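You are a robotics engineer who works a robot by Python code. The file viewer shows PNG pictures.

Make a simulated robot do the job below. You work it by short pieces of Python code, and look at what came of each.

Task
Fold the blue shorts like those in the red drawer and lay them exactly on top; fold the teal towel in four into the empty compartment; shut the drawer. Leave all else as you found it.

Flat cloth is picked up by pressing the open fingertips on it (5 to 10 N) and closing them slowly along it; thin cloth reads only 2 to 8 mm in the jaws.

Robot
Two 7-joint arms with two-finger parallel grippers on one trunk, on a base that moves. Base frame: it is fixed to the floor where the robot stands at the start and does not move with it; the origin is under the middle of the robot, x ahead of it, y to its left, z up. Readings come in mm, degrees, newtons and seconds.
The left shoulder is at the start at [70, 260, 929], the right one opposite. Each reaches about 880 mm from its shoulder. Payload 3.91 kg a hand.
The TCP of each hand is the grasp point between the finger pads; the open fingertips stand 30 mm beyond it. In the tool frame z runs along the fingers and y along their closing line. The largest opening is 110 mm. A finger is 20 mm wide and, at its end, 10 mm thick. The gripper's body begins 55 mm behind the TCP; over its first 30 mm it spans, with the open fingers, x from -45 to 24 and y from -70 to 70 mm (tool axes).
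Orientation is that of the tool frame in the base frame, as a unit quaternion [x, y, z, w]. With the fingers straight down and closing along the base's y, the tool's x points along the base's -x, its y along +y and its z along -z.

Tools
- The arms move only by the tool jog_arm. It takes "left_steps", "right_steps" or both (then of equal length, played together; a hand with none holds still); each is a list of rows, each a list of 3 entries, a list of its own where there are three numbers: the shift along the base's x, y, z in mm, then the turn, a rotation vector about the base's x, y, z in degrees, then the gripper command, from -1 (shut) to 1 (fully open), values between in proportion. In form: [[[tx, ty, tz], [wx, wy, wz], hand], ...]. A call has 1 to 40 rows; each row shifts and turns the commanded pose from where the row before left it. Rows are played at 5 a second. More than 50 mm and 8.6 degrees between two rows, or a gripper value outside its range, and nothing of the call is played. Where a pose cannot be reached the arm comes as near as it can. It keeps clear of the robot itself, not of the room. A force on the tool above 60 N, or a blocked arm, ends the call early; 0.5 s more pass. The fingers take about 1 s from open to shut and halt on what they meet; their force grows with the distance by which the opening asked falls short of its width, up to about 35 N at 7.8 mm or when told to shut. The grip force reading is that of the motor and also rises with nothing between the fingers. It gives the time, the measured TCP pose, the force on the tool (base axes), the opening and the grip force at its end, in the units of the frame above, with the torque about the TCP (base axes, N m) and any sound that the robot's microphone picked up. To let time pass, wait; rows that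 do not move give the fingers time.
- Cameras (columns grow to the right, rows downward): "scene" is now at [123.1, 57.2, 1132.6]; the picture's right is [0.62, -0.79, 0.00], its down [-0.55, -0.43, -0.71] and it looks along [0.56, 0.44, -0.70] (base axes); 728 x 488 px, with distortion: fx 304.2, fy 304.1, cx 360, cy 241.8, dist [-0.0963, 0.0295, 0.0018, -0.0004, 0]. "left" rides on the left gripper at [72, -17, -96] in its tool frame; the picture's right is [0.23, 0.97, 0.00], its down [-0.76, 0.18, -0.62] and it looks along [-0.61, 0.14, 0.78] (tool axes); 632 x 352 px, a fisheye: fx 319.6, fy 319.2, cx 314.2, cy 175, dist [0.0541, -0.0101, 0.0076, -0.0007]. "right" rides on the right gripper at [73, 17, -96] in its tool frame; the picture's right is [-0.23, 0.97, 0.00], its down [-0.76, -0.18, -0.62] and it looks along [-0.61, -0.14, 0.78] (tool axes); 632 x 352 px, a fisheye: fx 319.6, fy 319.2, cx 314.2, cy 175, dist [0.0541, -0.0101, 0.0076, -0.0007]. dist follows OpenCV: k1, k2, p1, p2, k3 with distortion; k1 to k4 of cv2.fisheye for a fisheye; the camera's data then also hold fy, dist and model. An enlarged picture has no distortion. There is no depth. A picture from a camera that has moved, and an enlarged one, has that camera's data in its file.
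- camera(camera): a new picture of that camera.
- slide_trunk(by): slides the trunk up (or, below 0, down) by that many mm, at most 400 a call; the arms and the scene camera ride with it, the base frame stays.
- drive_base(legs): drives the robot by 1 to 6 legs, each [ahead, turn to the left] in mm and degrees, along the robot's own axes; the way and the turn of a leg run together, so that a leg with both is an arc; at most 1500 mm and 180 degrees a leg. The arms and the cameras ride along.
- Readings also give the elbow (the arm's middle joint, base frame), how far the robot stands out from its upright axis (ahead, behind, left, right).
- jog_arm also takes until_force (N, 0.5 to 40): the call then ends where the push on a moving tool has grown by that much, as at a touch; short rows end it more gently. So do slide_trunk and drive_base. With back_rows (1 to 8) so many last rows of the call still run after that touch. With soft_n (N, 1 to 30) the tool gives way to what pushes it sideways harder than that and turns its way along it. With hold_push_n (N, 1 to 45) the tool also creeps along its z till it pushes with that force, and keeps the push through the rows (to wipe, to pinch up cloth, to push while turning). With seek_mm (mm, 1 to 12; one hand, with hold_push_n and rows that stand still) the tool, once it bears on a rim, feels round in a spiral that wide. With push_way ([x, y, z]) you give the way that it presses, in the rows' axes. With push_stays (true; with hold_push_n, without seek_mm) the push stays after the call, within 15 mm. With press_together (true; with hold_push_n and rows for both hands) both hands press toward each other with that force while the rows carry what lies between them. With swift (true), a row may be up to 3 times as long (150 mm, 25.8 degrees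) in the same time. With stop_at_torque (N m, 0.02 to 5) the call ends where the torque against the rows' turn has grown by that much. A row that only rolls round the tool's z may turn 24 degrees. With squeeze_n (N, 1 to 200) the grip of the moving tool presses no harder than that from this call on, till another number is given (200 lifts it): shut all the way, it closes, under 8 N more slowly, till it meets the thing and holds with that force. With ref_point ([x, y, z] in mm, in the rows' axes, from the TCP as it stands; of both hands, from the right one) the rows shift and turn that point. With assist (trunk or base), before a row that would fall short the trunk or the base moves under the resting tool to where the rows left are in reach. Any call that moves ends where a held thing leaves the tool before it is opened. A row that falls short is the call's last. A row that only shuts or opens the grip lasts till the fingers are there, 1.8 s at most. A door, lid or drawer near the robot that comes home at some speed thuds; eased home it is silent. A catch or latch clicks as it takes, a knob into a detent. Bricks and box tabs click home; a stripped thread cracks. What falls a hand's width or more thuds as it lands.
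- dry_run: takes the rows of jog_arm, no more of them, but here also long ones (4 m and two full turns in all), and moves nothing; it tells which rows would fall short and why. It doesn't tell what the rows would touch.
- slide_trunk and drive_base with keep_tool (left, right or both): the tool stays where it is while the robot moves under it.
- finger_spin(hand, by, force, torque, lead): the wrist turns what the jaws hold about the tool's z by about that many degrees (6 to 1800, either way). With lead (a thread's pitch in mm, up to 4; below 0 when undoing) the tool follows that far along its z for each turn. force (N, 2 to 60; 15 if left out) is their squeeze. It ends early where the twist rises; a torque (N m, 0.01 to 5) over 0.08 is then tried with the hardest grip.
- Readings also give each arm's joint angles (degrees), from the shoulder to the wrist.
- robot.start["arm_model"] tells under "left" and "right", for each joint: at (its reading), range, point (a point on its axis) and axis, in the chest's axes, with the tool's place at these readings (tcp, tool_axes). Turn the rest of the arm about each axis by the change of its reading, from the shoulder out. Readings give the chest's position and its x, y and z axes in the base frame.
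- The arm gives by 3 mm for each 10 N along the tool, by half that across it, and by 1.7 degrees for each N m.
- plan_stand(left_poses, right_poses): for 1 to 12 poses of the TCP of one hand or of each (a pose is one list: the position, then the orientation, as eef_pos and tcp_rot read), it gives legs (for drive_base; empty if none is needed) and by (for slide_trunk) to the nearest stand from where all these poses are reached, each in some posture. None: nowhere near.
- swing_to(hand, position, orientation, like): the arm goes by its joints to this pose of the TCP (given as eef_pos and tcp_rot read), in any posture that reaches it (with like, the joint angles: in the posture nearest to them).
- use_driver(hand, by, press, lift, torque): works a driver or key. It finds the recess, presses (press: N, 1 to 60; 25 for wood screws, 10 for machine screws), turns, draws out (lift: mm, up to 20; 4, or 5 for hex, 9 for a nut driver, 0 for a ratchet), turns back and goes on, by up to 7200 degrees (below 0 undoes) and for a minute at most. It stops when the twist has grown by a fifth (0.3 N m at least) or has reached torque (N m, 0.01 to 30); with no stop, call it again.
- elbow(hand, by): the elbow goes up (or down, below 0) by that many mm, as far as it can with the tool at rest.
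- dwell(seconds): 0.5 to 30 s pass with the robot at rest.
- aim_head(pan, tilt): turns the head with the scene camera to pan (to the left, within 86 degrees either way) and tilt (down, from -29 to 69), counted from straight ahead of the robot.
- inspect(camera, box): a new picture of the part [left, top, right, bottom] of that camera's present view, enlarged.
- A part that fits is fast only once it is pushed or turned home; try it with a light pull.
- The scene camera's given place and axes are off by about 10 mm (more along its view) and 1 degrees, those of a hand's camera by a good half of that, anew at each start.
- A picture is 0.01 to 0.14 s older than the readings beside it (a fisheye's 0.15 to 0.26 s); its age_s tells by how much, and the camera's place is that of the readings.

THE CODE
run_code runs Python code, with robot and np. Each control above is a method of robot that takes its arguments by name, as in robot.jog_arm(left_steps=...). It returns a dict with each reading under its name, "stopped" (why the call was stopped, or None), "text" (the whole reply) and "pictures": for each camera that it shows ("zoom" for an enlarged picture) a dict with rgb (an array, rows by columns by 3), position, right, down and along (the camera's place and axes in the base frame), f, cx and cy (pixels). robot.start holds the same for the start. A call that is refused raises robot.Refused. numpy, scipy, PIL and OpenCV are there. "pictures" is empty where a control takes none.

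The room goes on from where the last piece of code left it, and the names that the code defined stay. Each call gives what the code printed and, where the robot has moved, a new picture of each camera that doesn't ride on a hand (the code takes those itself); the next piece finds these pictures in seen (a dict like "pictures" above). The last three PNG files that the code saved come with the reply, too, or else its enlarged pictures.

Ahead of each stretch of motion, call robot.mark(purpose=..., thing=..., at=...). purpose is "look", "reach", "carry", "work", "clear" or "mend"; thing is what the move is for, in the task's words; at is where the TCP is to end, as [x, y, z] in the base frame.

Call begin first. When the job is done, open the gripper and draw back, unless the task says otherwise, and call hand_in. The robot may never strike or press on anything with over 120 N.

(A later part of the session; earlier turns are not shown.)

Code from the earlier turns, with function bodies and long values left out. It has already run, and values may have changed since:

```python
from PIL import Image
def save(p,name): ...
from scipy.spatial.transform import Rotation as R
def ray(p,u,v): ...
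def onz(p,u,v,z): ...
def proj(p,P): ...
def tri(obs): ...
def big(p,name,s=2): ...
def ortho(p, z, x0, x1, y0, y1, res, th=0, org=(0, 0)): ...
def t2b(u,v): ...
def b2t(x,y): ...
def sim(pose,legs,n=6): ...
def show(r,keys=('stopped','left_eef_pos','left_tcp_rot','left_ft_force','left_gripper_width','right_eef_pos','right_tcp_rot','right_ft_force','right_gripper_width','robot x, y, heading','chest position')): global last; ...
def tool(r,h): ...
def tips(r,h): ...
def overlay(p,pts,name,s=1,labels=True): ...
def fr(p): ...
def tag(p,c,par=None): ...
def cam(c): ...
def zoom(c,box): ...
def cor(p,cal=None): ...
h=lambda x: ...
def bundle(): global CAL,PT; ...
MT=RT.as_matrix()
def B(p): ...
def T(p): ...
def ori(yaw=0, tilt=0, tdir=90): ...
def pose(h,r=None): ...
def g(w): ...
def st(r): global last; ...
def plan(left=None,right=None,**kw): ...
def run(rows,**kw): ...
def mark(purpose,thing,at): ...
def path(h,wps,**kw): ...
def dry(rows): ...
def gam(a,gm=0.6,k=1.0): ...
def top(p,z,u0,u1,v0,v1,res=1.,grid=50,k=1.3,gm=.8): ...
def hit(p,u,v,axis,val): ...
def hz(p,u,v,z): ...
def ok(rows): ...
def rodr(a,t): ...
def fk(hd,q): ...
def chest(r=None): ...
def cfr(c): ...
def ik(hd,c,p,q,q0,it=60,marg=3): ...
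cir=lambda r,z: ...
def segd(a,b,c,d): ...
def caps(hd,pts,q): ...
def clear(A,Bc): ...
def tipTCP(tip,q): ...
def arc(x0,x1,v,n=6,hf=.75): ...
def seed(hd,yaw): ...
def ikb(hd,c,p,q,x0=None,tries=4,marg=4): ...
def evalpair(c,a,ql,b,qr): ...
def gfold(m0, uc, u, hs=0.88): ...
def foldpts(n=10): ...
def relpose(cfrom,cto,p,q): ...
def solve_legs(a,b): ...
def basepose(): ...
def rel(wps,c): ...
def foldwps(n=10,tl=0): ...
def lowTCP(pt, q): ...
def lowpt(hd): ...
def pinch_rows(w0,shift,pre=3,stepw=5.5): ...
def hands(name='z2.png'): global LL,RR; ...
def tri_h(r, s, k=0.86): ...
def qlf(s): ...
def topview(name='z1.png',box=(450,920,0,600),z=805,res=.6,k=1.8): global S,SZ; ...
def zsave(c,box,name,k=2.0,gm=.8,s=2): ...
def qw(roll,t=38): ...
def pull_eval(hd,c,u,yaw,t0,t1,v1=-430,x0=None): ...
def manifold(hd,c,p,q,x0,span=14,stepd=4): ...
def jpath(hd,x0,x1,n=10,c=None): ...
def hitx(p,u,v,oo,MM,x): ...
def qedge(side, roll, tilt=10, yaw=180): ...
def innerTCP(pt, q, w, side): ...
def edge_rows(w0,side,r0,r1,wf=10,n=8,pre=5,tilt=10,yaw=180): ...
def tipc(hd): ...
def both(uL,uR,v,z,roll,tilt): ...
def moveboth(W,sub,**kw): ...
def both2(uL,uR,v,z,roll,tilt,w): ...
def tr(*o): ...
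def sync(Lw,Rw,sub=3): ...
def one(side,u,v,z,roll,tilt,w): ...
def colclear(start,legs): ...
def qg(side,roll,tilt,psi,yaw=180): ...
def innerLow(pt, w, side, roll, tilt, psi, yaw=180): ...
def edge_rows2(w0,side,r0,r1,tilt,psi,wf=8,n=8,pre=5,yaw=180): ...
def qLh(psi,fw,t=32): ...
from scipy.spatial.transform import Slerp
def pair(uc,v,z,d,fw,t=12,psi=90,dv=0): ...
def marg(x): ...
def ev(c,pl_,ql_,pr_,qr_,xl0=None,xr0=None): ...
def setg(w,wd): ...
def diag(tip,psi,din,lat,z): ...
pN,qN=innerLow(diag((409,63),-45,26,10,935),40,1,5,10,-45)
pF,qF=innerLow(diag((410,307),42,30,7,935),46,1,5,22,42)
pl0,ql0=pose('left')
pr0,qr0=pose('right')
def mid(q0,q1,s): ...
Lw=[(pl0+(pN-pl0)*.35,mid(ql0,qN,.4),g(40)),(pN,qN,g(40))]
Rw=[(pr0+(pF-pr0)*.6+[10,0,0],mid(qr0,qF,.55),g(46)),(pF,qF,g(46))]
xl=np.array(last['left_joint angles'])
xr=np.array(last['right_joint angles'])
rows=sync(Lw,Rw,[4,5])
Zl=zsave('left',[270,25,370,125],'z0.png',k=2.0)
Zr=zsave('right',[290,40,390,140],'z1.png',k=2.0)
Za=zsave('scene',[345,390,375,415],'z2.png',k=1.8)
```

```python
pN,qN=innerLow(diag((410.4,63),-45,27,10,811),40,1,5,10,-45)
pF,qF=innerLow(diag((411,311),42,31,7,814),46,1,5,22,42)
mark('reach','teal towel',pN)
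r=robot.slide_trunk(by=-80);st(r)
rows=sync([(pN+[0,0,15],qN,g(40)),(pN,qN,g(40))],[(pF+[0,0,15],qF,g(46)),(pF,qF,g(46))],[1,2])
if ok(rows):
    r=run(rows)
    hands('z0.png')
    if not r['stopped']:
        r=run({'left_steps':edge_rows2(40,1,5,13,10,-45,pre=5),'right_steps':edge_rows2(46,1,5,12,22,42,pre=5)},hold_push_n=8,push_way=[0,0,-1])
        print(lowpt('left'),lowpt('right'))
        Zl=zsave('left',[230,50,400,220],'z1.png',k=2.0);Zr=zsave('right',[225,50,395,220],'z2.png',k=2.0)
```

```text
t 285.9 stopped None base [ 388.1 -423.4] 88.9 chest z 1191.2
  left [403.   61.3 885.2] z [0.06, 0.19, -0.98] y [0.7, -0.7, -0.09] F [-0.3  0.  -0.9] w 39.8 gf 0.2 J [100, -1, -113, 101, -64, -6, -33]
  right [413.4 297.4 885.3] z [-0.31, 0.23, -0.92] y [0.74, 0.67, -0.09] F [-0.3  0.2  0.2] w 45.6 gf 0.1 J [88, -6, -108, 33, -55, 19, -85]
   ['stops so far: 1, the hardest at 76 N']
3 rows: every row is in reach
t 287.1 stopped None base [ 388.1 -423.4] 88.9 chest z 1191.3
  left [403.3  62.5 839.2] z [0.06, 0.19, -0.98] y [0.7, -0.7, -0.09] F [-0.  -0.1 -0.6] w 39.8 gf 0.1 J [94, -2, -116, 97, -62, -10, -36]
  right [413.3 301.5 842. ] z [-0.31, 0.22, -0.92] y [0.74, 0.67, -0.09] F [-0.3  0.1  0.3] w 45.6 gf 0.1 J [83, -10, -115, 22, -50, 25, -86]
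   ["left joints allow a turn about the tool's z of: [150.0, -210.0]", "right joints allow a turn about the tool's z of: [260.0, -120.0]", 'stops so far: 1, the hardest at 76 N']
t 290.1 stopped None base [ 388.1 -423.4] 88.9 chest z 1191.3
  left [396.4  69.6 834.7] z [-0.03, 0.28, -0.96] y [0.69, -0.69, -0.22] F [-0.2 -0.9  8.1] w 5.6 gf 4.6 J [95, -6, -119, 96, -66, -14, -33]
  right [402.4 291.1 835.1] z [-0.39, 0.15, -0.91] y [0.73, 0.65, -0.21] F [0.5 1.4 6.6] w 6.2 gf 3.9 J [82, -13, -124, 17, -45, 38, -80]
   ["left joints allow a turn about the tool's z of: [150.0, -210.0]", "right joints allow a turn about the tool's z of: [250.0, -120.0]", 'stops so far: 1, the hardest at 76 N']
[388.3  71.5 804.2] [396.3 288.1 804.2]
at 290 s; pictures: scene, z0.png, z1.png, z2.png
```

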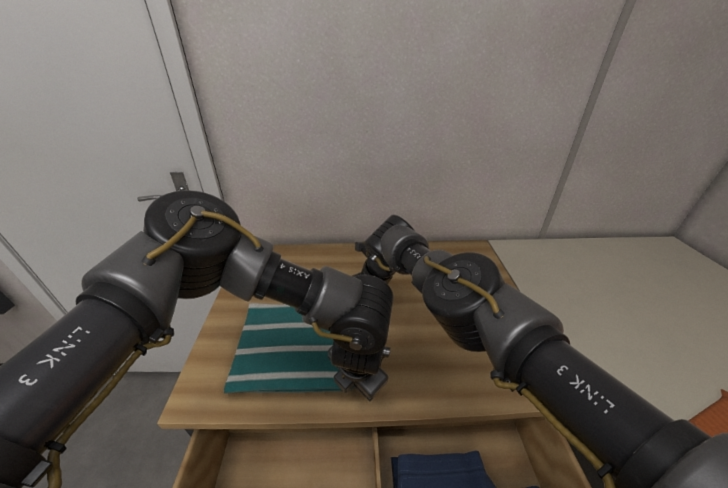

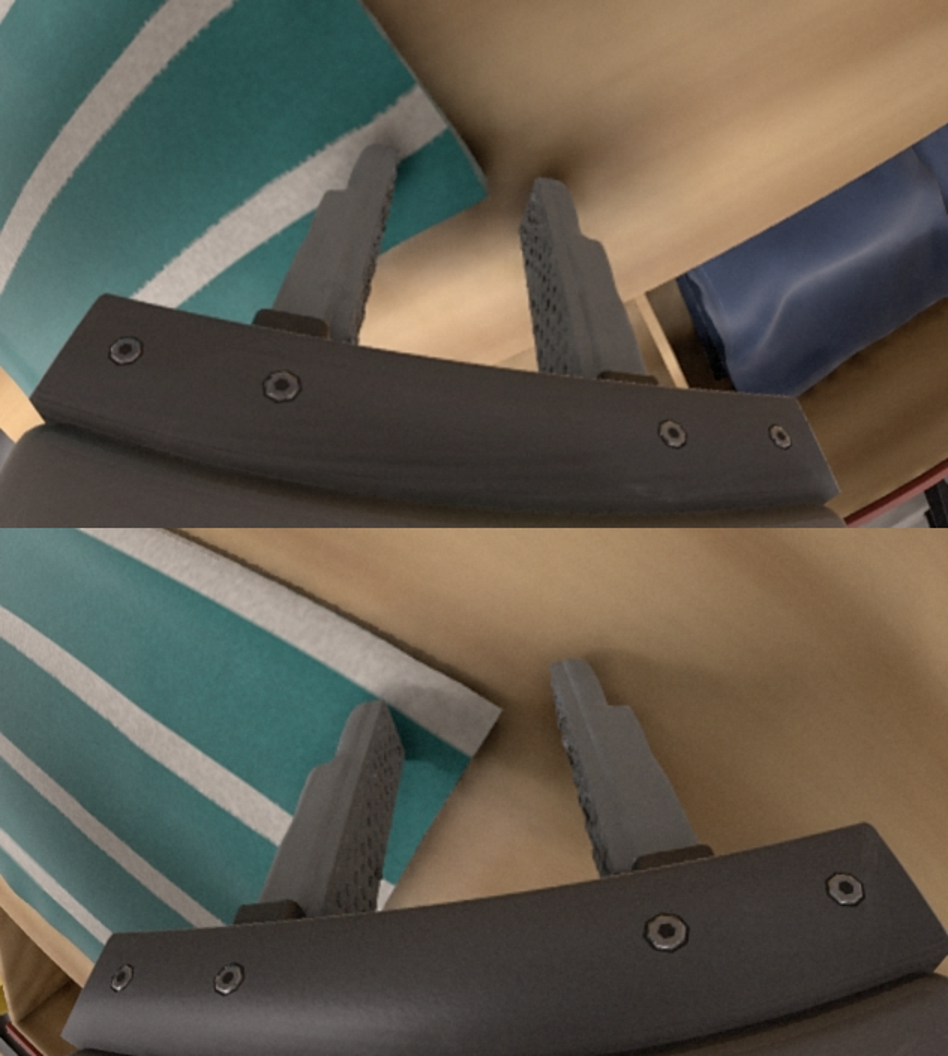

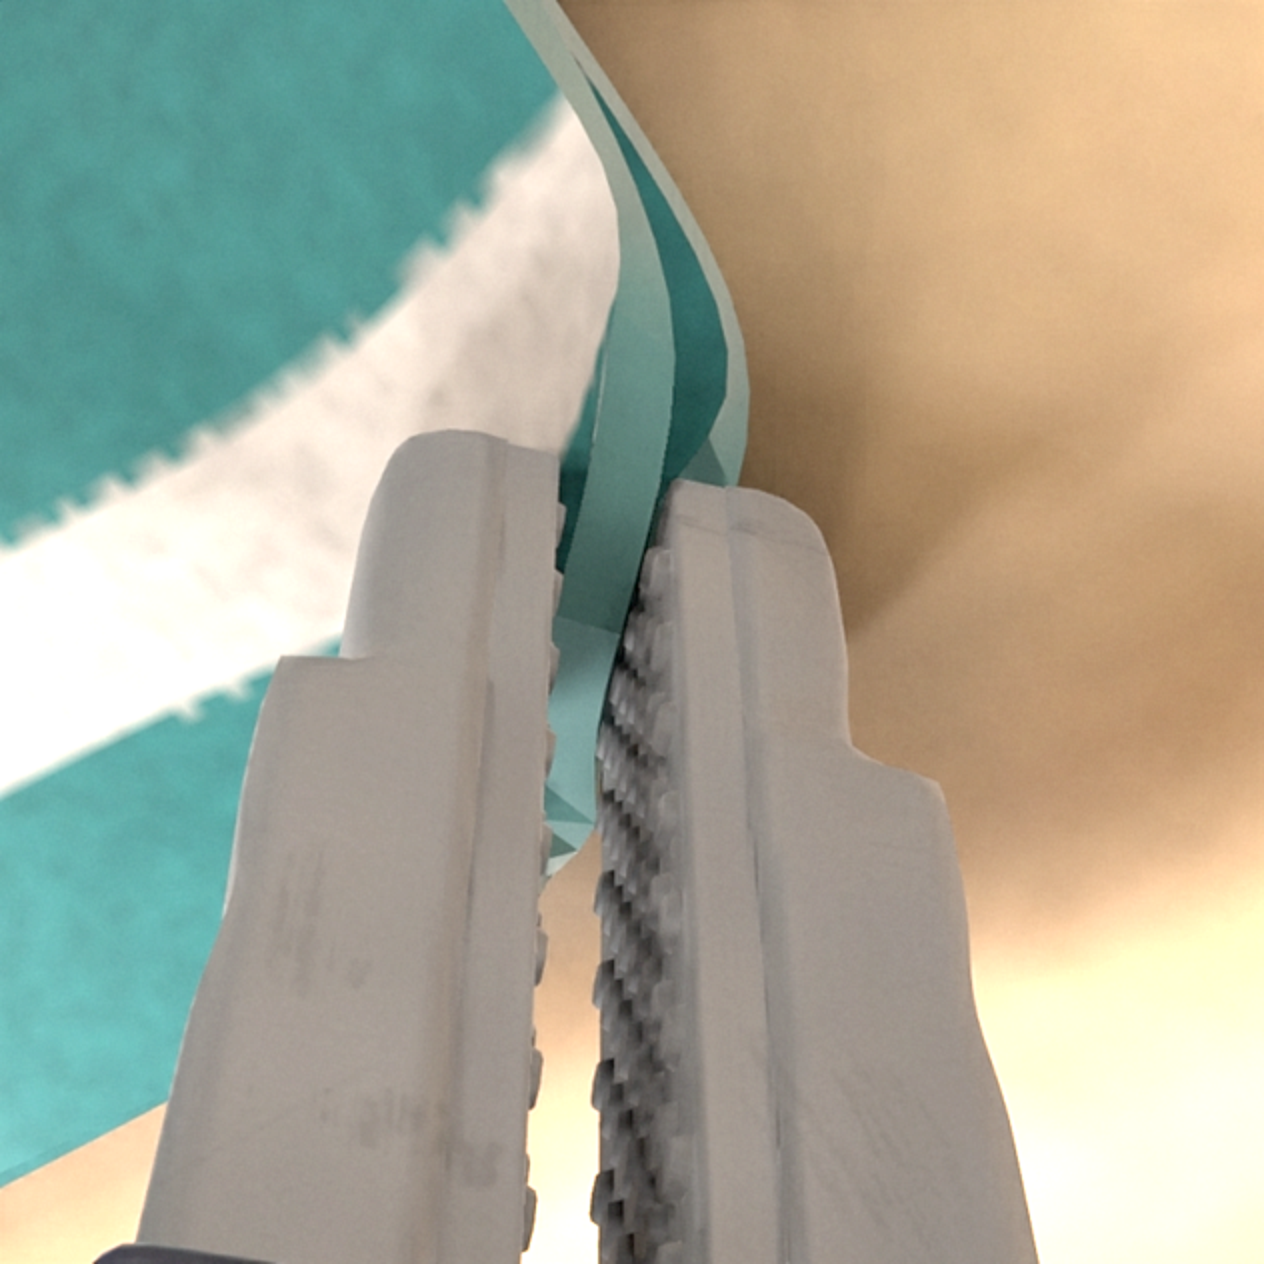

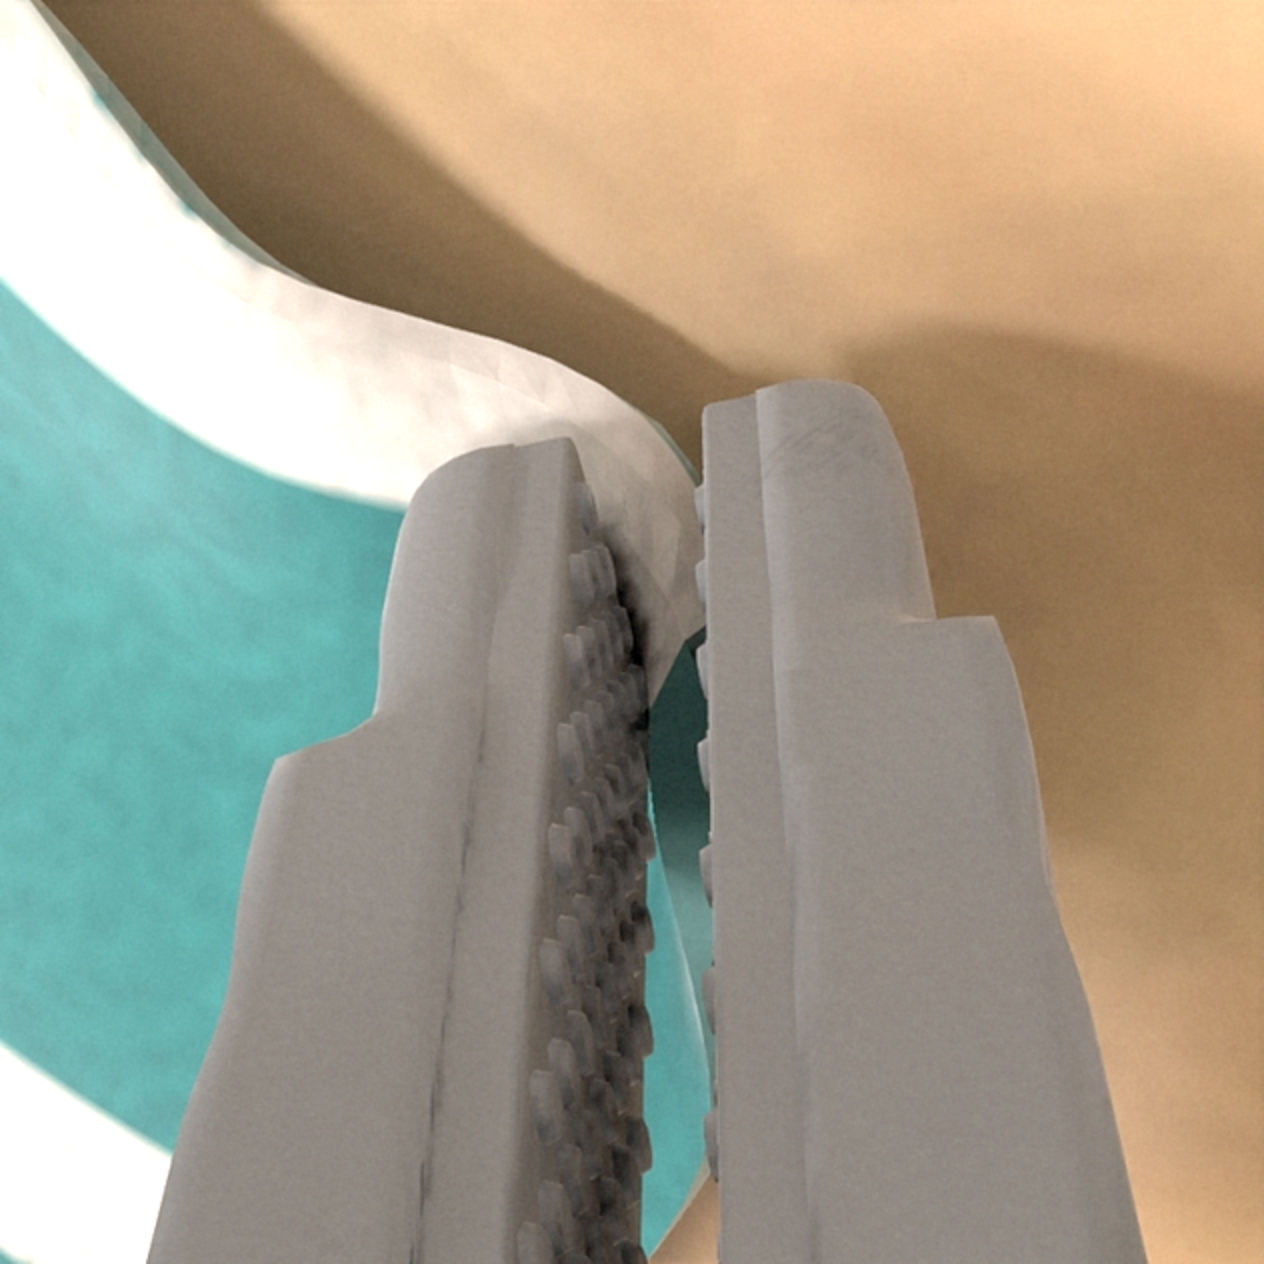

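```python
p0,q0=pose('left');mark('work','teal towel',p0+[-6,0,40])
lift=[[(MT@np.array(d,float)).tolist(),[0,0,0],-1] for d in ([0,0,1.5],[0,0,1.5],[0,0,1.5],[0,0,3],[-2,0,10],[-4,0,22])]
r=run({'left_steps':lift,'right_steps':lift})
Zl=zsave('left',[200,0,440,240],'z1.png',k=2.0);Zr=zsave('right',[200,0,440,240],'z2.png',k=2.0)
Za=zsave('scene',[290,340,400,420],'z0.png',k=1.8)
```

```text
t 292.1 stopped None base [ 388.1 -423.4] 88.9 chest z 1191.2
  left [389.1  70.5 870.6] z [-0.03, 0.28, -0.96] y [0.69, -0.69, -0.22] F [-0.5  0.4 -1.1] w 2.8 gf 35.5 J [99, -4, -116, 100, -68, -11, -31]
  right [395.9 290.9 870.7] z [-0.39, 0.14, -0.91] y [0.73, 0.65, -0.21] F [-0.3 -0.5  0.1] w 4.0 gf 35.1 J [86, -10, -118, 25, -49, 34, -79]
   ["left joints allow a turn about the tool's z of: [150.0, -200.0]", "right joints allow a turn about the tool's z of: [260.0, -120.0]", 'stops so far: 1, the hardest at 76 N']
at 292 s; pictures: scene, z1.png, z2.png, z0.png
```

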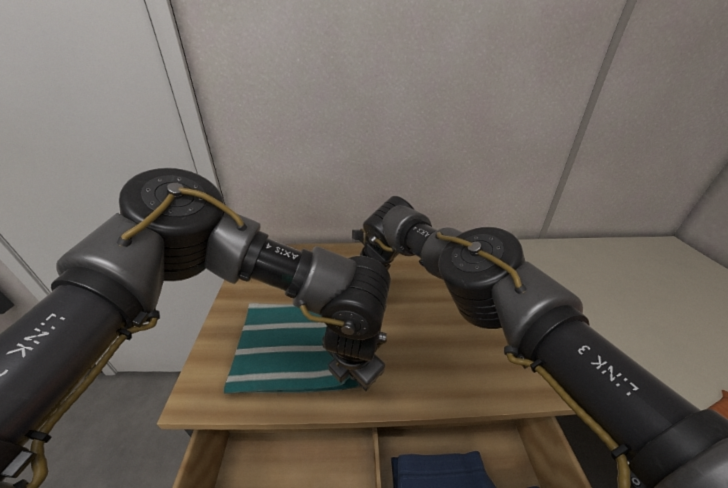

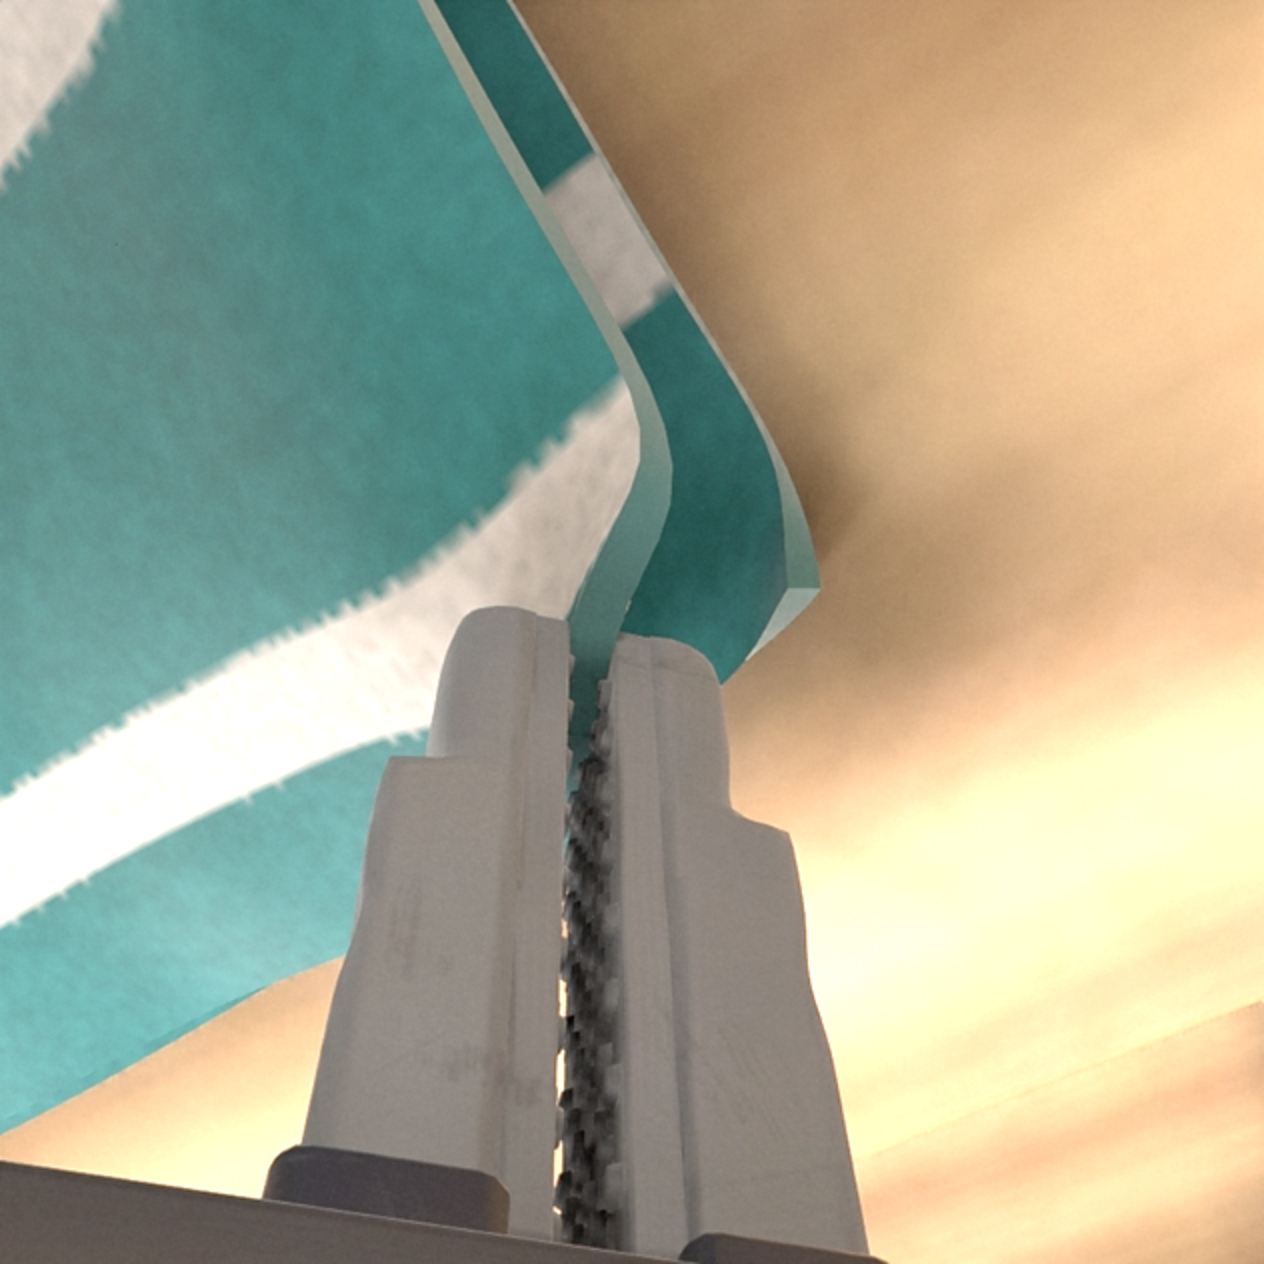

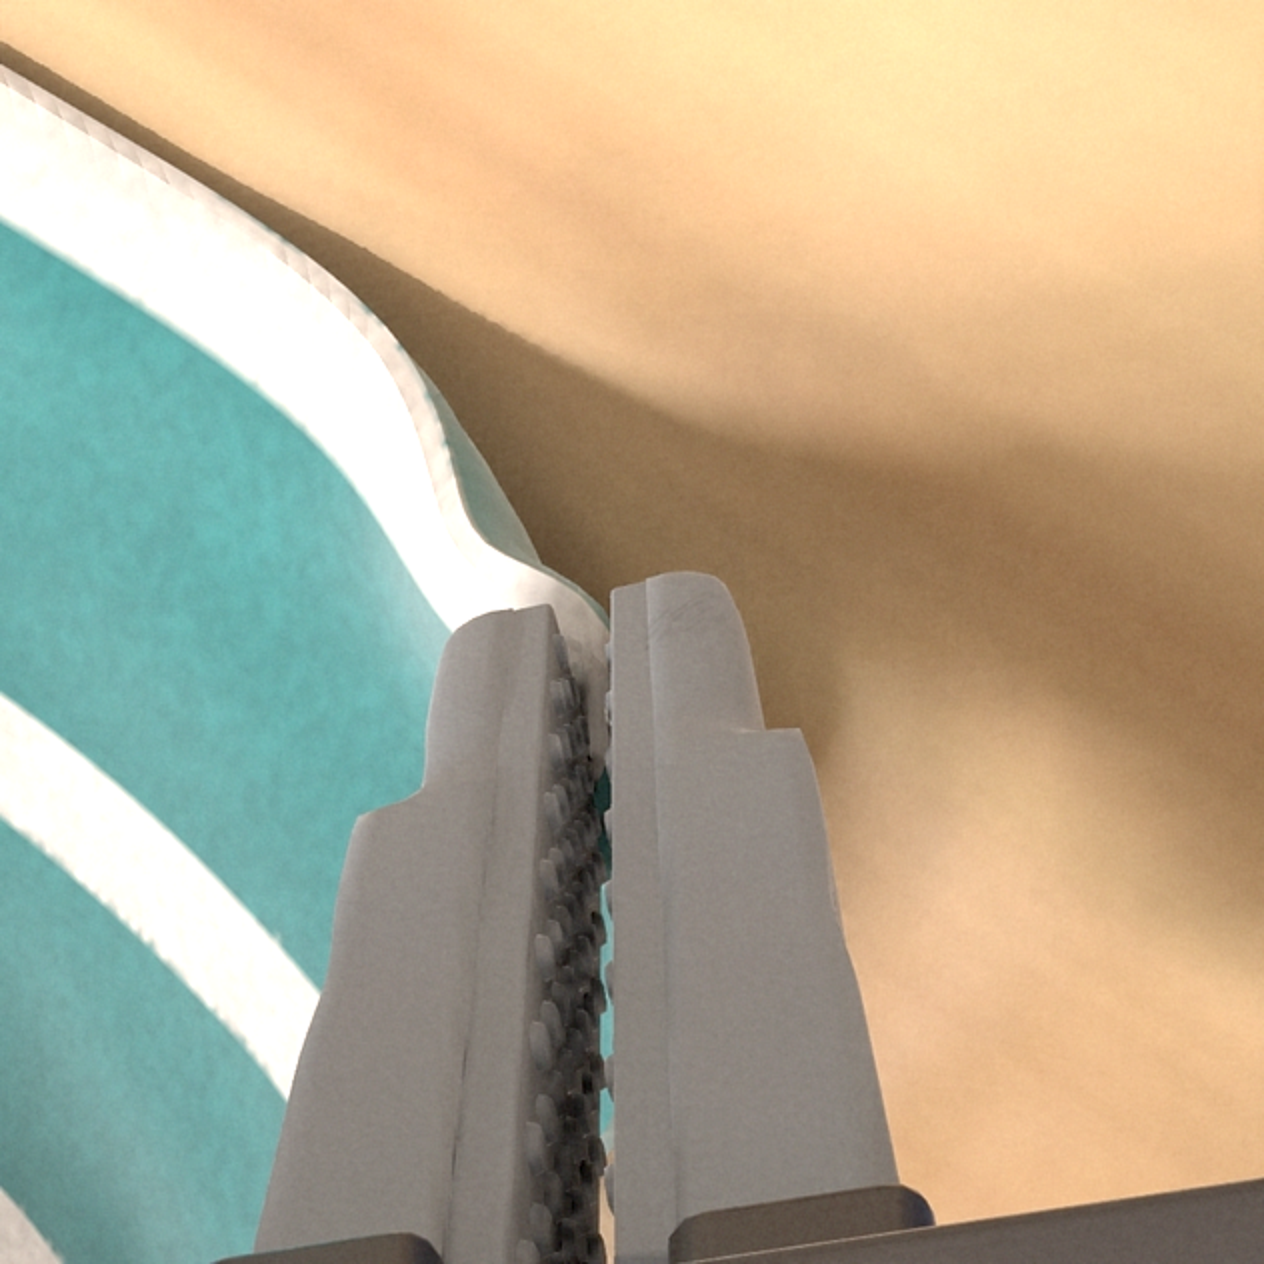

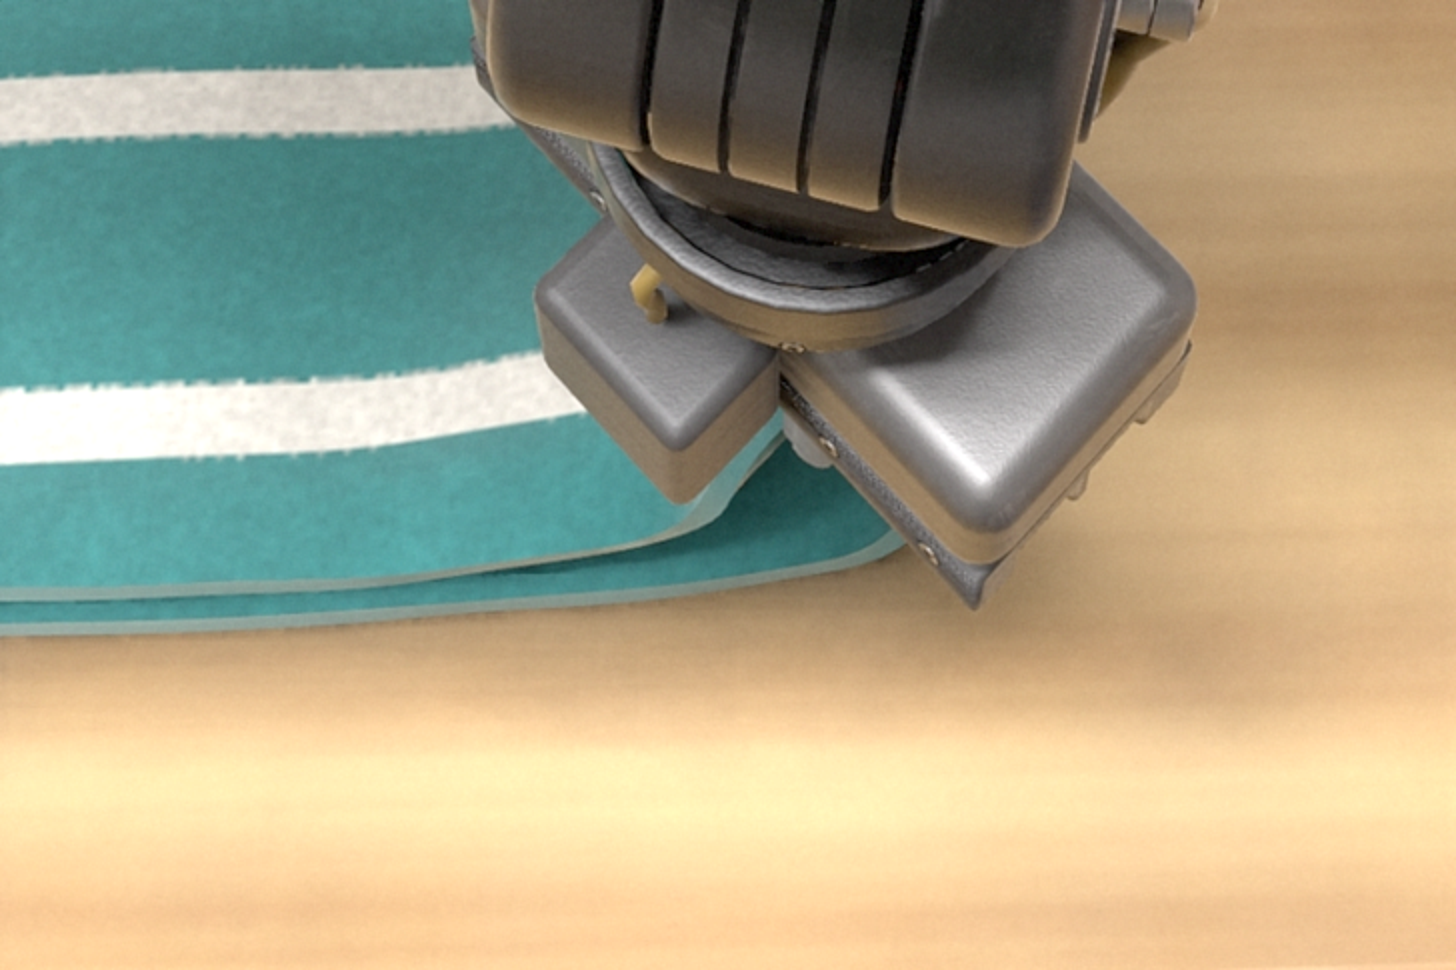

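```python
for z in (803,806,809,812,816,820):
    print(z,[np.round(hz(Zl,h(a),h(b),z),1).tolist() for a,b in ((805,589),(780,460),(677,288),(596,153),(748,655))])
print(hz(Zl,h(825),h(560),800),hz(Zl,h(870),h(490),800))
print([np.round(hz(Za,h(a),h(b),803),1).tolist() for a,b in ((905,540),(860,560),(750,585),(500,606))])
print(tipc('left'),T(cor(Zl)['position']))
Zl2=zsave('left',[300,70,380,150],'z1.png',k=2.0)
RR=cam('right');Image.fromarray(gam(RR['rgb'],.8,1.5)).resize((1264,704)).save('z2.png')
```

```text
803 [[408.1, 72.6, 803.0], [412.6, 86.6, 803.0], [411.7, 107.9, 803.0], [411.0, 123.7, 803.0], [398.6, 69.0, 803.0]]
806 [[408.6, 73.0, 806.0], [412.9, 86.8, 806.0], [412.0, 107.8, 806.0], [411.4, 123.3, 806.0], [399.2, 69.6, 806.0]]
809 [[409.0, 73.5, 809.0], [413.3, 87.1, 809.0], [412.4, 107.7, 809.0], [411.8, 122.9, 809.0], [399.8, 70.1, 809.0]]
812 [[409.4, 74.0, 812.0], [413.7, 87.3, 812.0], [412.8, 107.5, 812.0], [412.1, 122.5, 812.0], [400.4, 70.6, 812.0]]
816 [[410.0, 74.6, 816.0], [414.1, 87.6, 816.0], [413.3, 107.3, 816.0], [412.6, 121.9, 816.0], [401.2, 71.3, 816.0]]
820 [[410.6, 75.2, 820.0], [414.6, 87.9, 820.0], [413.8, 107.1, 820.0], [413.2, 121.4, 820.0], [402.0, 72.1, 820.0]]
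[411.3  73.9 800. ] [419.4  78.3 800. ]
[[402.5, 72.4, 803.0], [394.3, 69.0, 803.0], [374.6, 65.1, 803.0], [330.3, 62.9, 803.0]]
[388.2  79.  841.8] [433.1  99.8 976. ]
at 292 s; pictures: z1.png, z2.png
```

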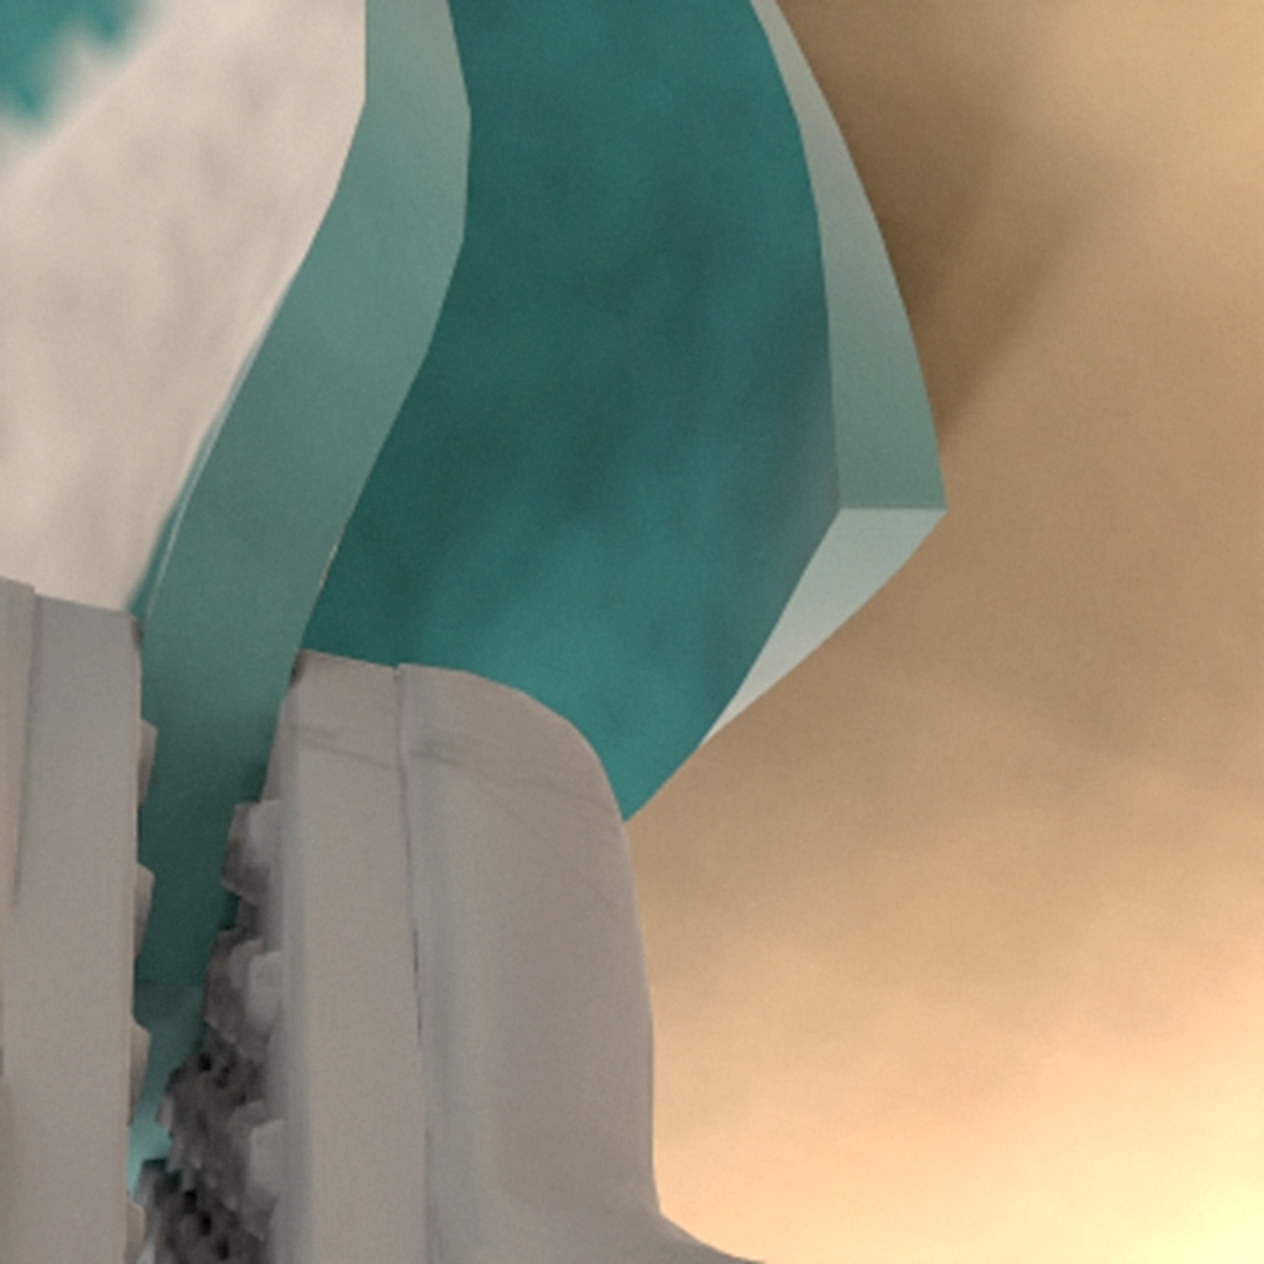

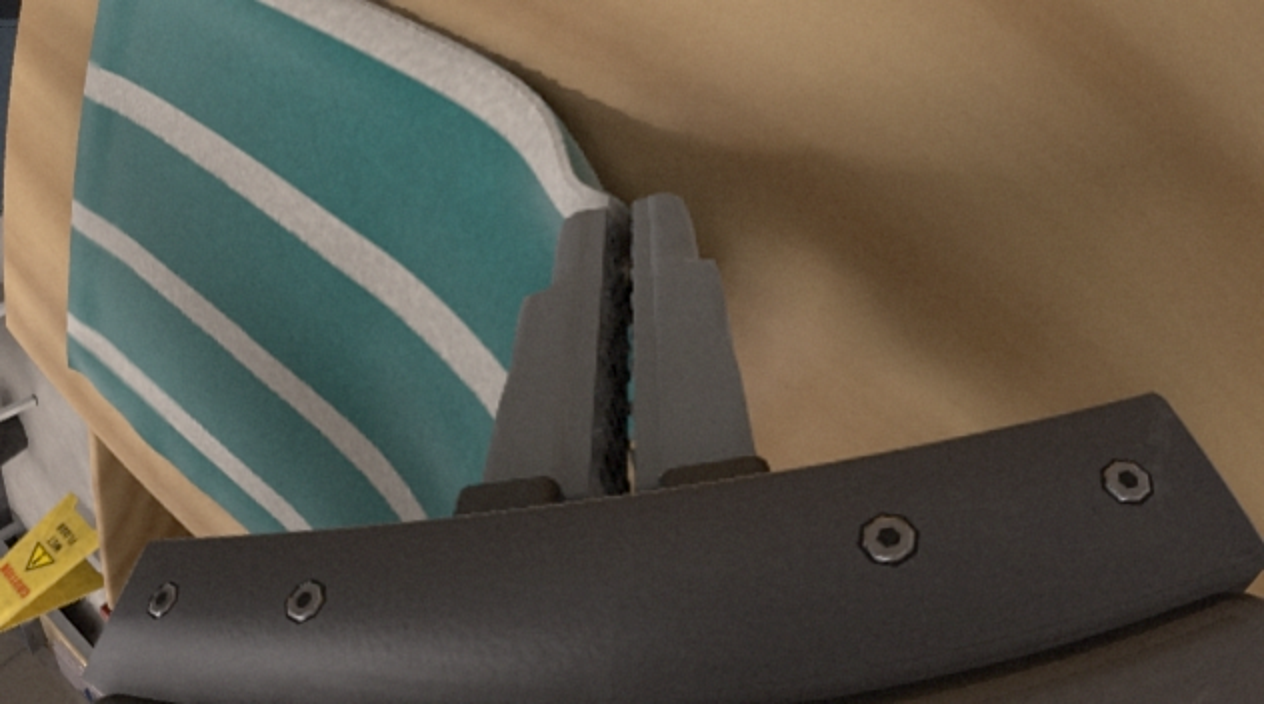

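```python
ptN=np.array([389.5,80.5,0])
a=innerLow(ptN+[0,0,826],3,1,10,8,-45);b=innerLow(ptN+[0,0,822],34,1,8,8,-45);c=innerLow(ptN+[0,0,811],34,1,8,8,-45)
rows=sync([(a[0],a[1],-1),(b[0],b[1],g(34)),(c[0],c[1],g(34))],None,[2,3,2])
rows['left_steps'].insert(5,[[0,0,0],[0,0,0],g(34)])
mark('mend','teal towel',c[0])
r=run(rows)
Zl=zsave('left',[220,30,420,230],'z1.png',k=2.0)
Za=zsave('scene',[310,350,400,420],'z0.png',k=1.8)
```

```text
t 294.1 stopped None base [ 388.1 -423.4] 88.9 chest z 1191.2
  left [408.5  70.  839.5] z [-0.0, 0.19, -0.98] y [0.7, -0.7, -0.14] F [-0.4 -0.2 -0.9] w 33.6 gf 0.0 J [94, -6, -116, 93, -65, -8, -36]
  right [395.9 291.  870.3] z [-0.39, 0.14, -0.91] y [0.73, 0.65, -0.21] F [-0.5  0.2  0. ] w 4.0 gf 35.0 J [86, -10, -118, 25, -49, 34, -79]
   ["left joints allow a turn about the tool's z of: [150.0, -210.0]", 'stops so far: 1, the hardest at 76 N']
at 294 s; pictures: scene, z1.png, z0.png
```

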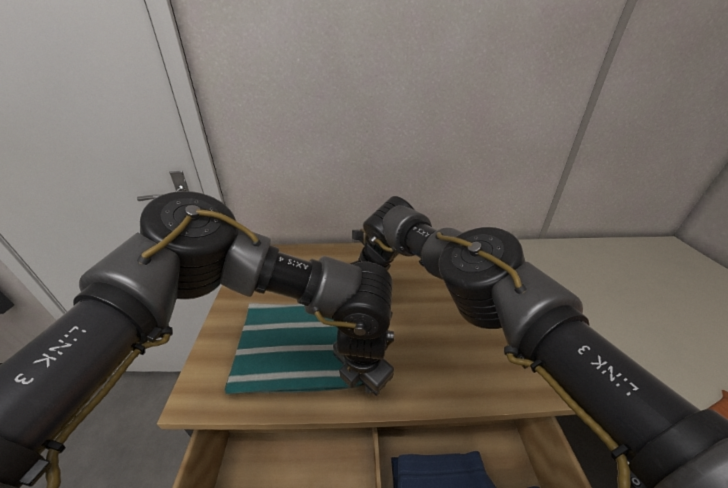

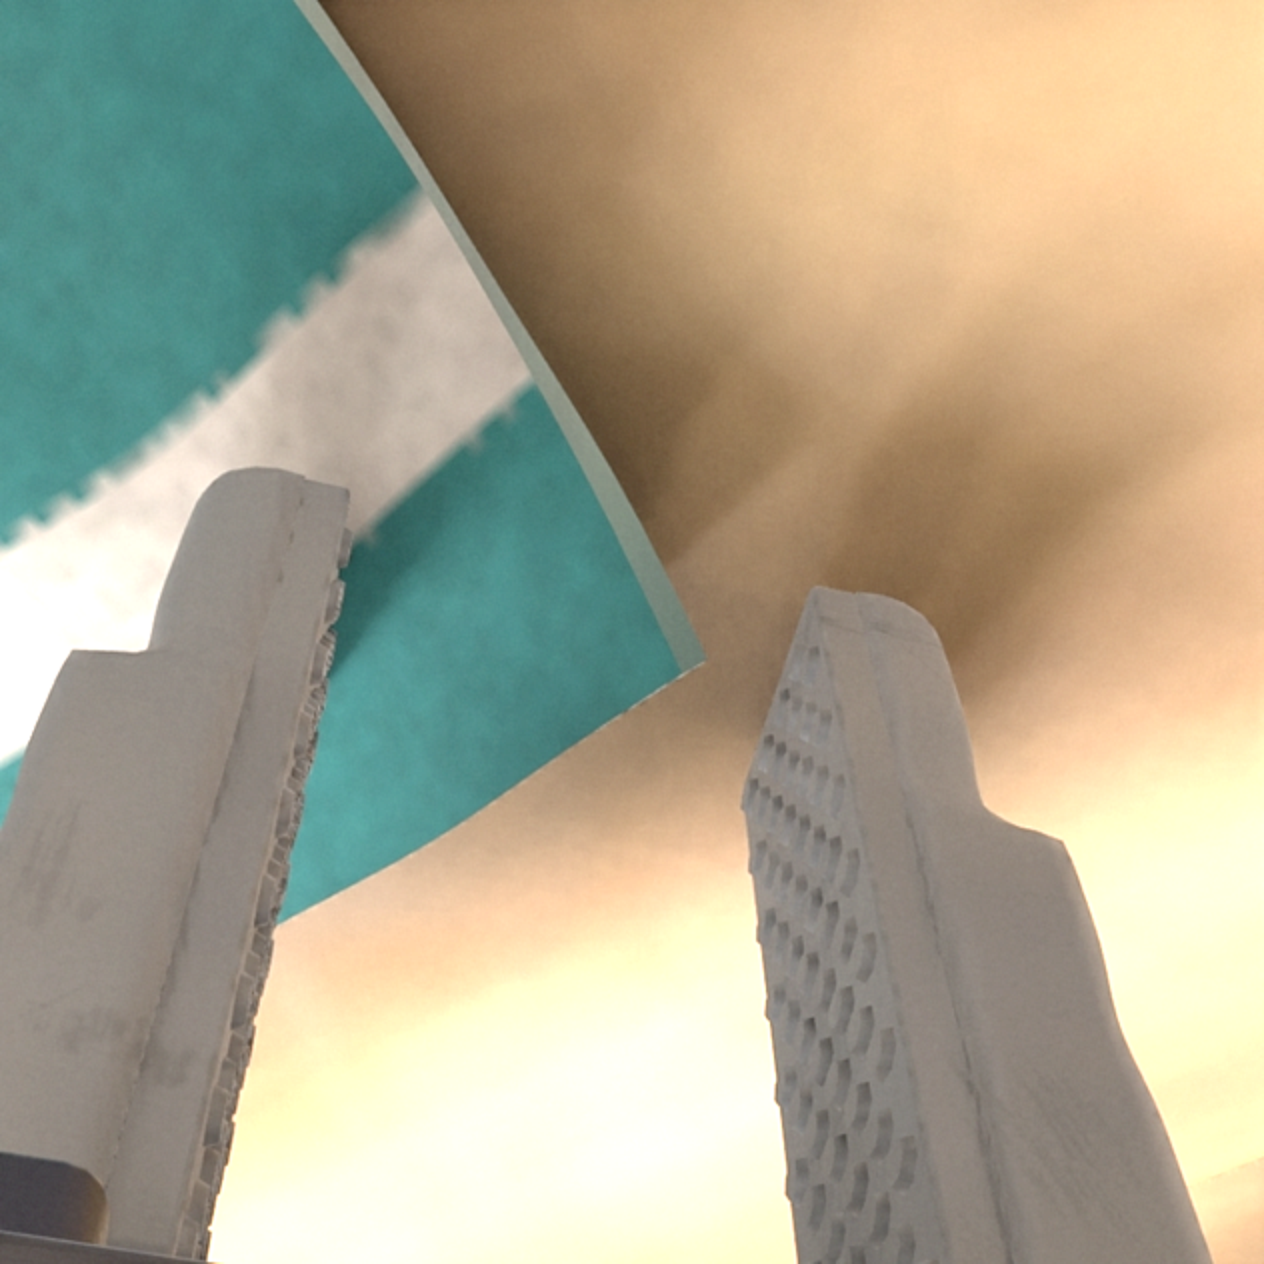

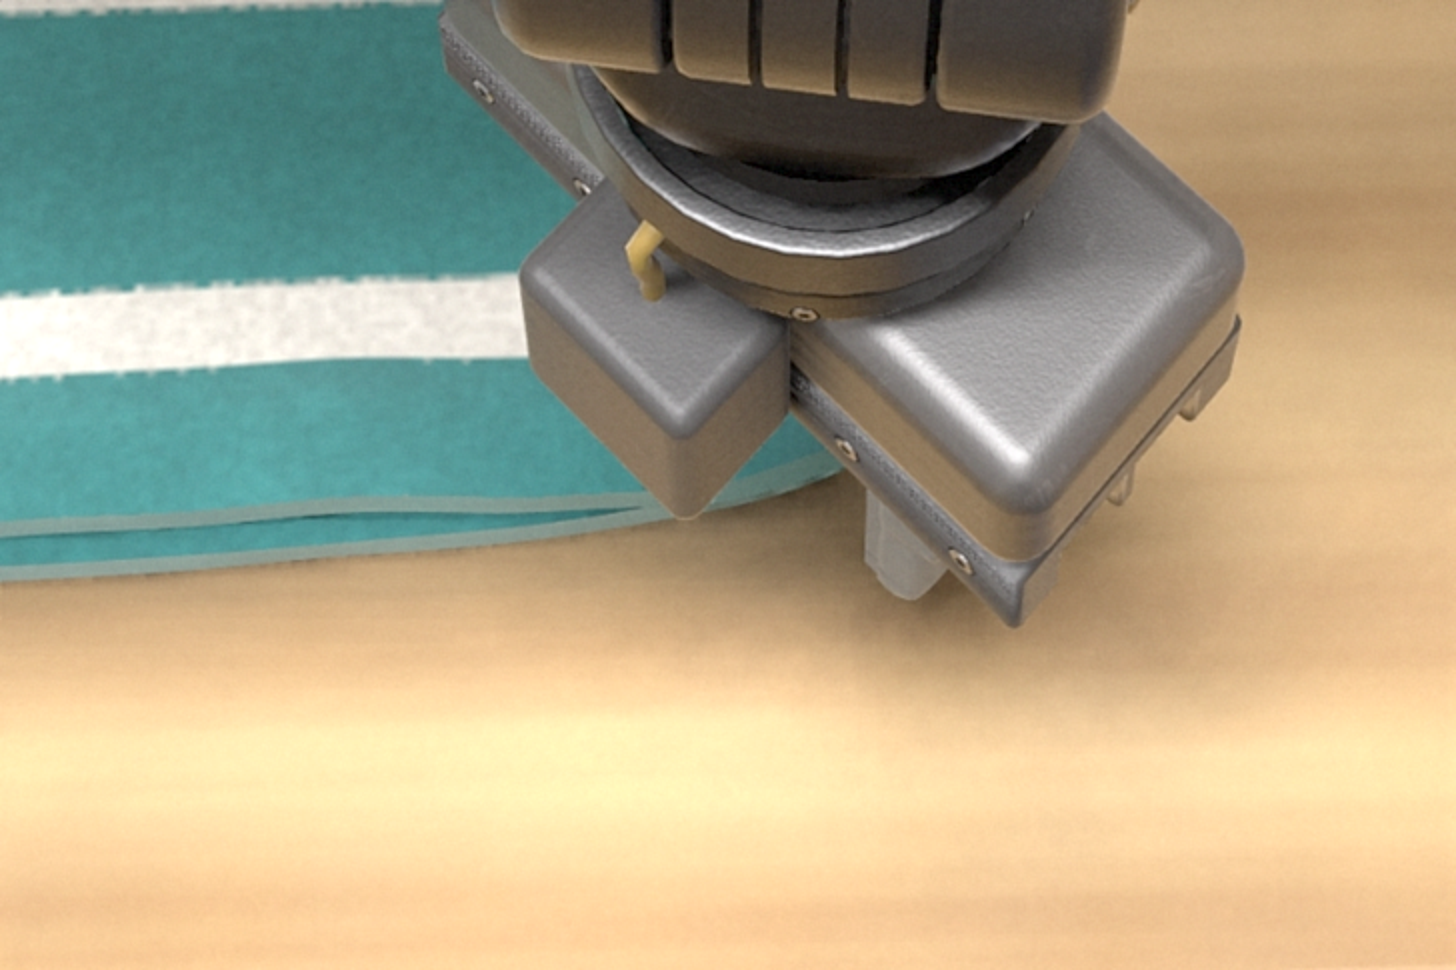

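```python
print(hz(Zl,h(692),h(668),817))
c=innerLow(ptN+[0,0,809],34,1,8,5,-45)
rows=sync([(c[0],c[1],g(34))],None,[1])
r=run(rows)
r=run({'left_steps':edge_rows2(34,1,8,18,5,-45,pre=3,wf=9)},hold_push_n=7,push_way=[0,0,-1])
print(lowpt('left'))
Zl=zsave('left',[230,50,400,220],'z2.png',k=2.0)
```

```text
[418.8  71.7 817. ]
t 294.7 stopped None base [ 388.1 -423.4] 88.9 chest z 1191.2
  left [409.4  70.2 837. ] z [-0.04, 0.16, -0.99] y [0.7, -0.7, -0.14] F [-0.3  0.1 -0.6] w 33.8 gf 0.6 J [94, -7, -116, 90, -66, -5, -38]
  right [396.  291.  870.3] z [-0.39, 0.14, -0.91] y [0.73, 0.65, -0.21] F [-0.3  0.   0.1] w 4.0 gf 35.0 J [86, -10, -118, 25, -49, 34, -79]
   ["left joints allow a turn about the tool's z of: [150.0, -210.0]", 'stops so far: 1, the hardest at 76 N']
t 297.4 stopped None base [ 388.1 -423.4] 88.9 chest z 1191.2
  left [404.8  75.4 833.6] z [-0.16, 0.28, -0.95] y [0.67, -0.67, -0.31] F [0.3 0.4 6.9] w 4.2 gf 35.0 J [94, -13, -120, 88, -72, -9, -33]
  right [396.  290.4 870.8] z [-0.39, 0.15, -0.91] y [0.73, 0.65, -0.21] F [-0.3 -0.1  0.1] w 4.0 gf 35.3 J [86, -10, -118, 25, -49, 34, -79]
   ["left joints allow a turn about the tool's z of: [150.0, -210.0]", 'stops so far: 1, the hardest at 76 N']
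[392.8  77.1 804.4]
at 297 s; pictures: scene, z2.png
```

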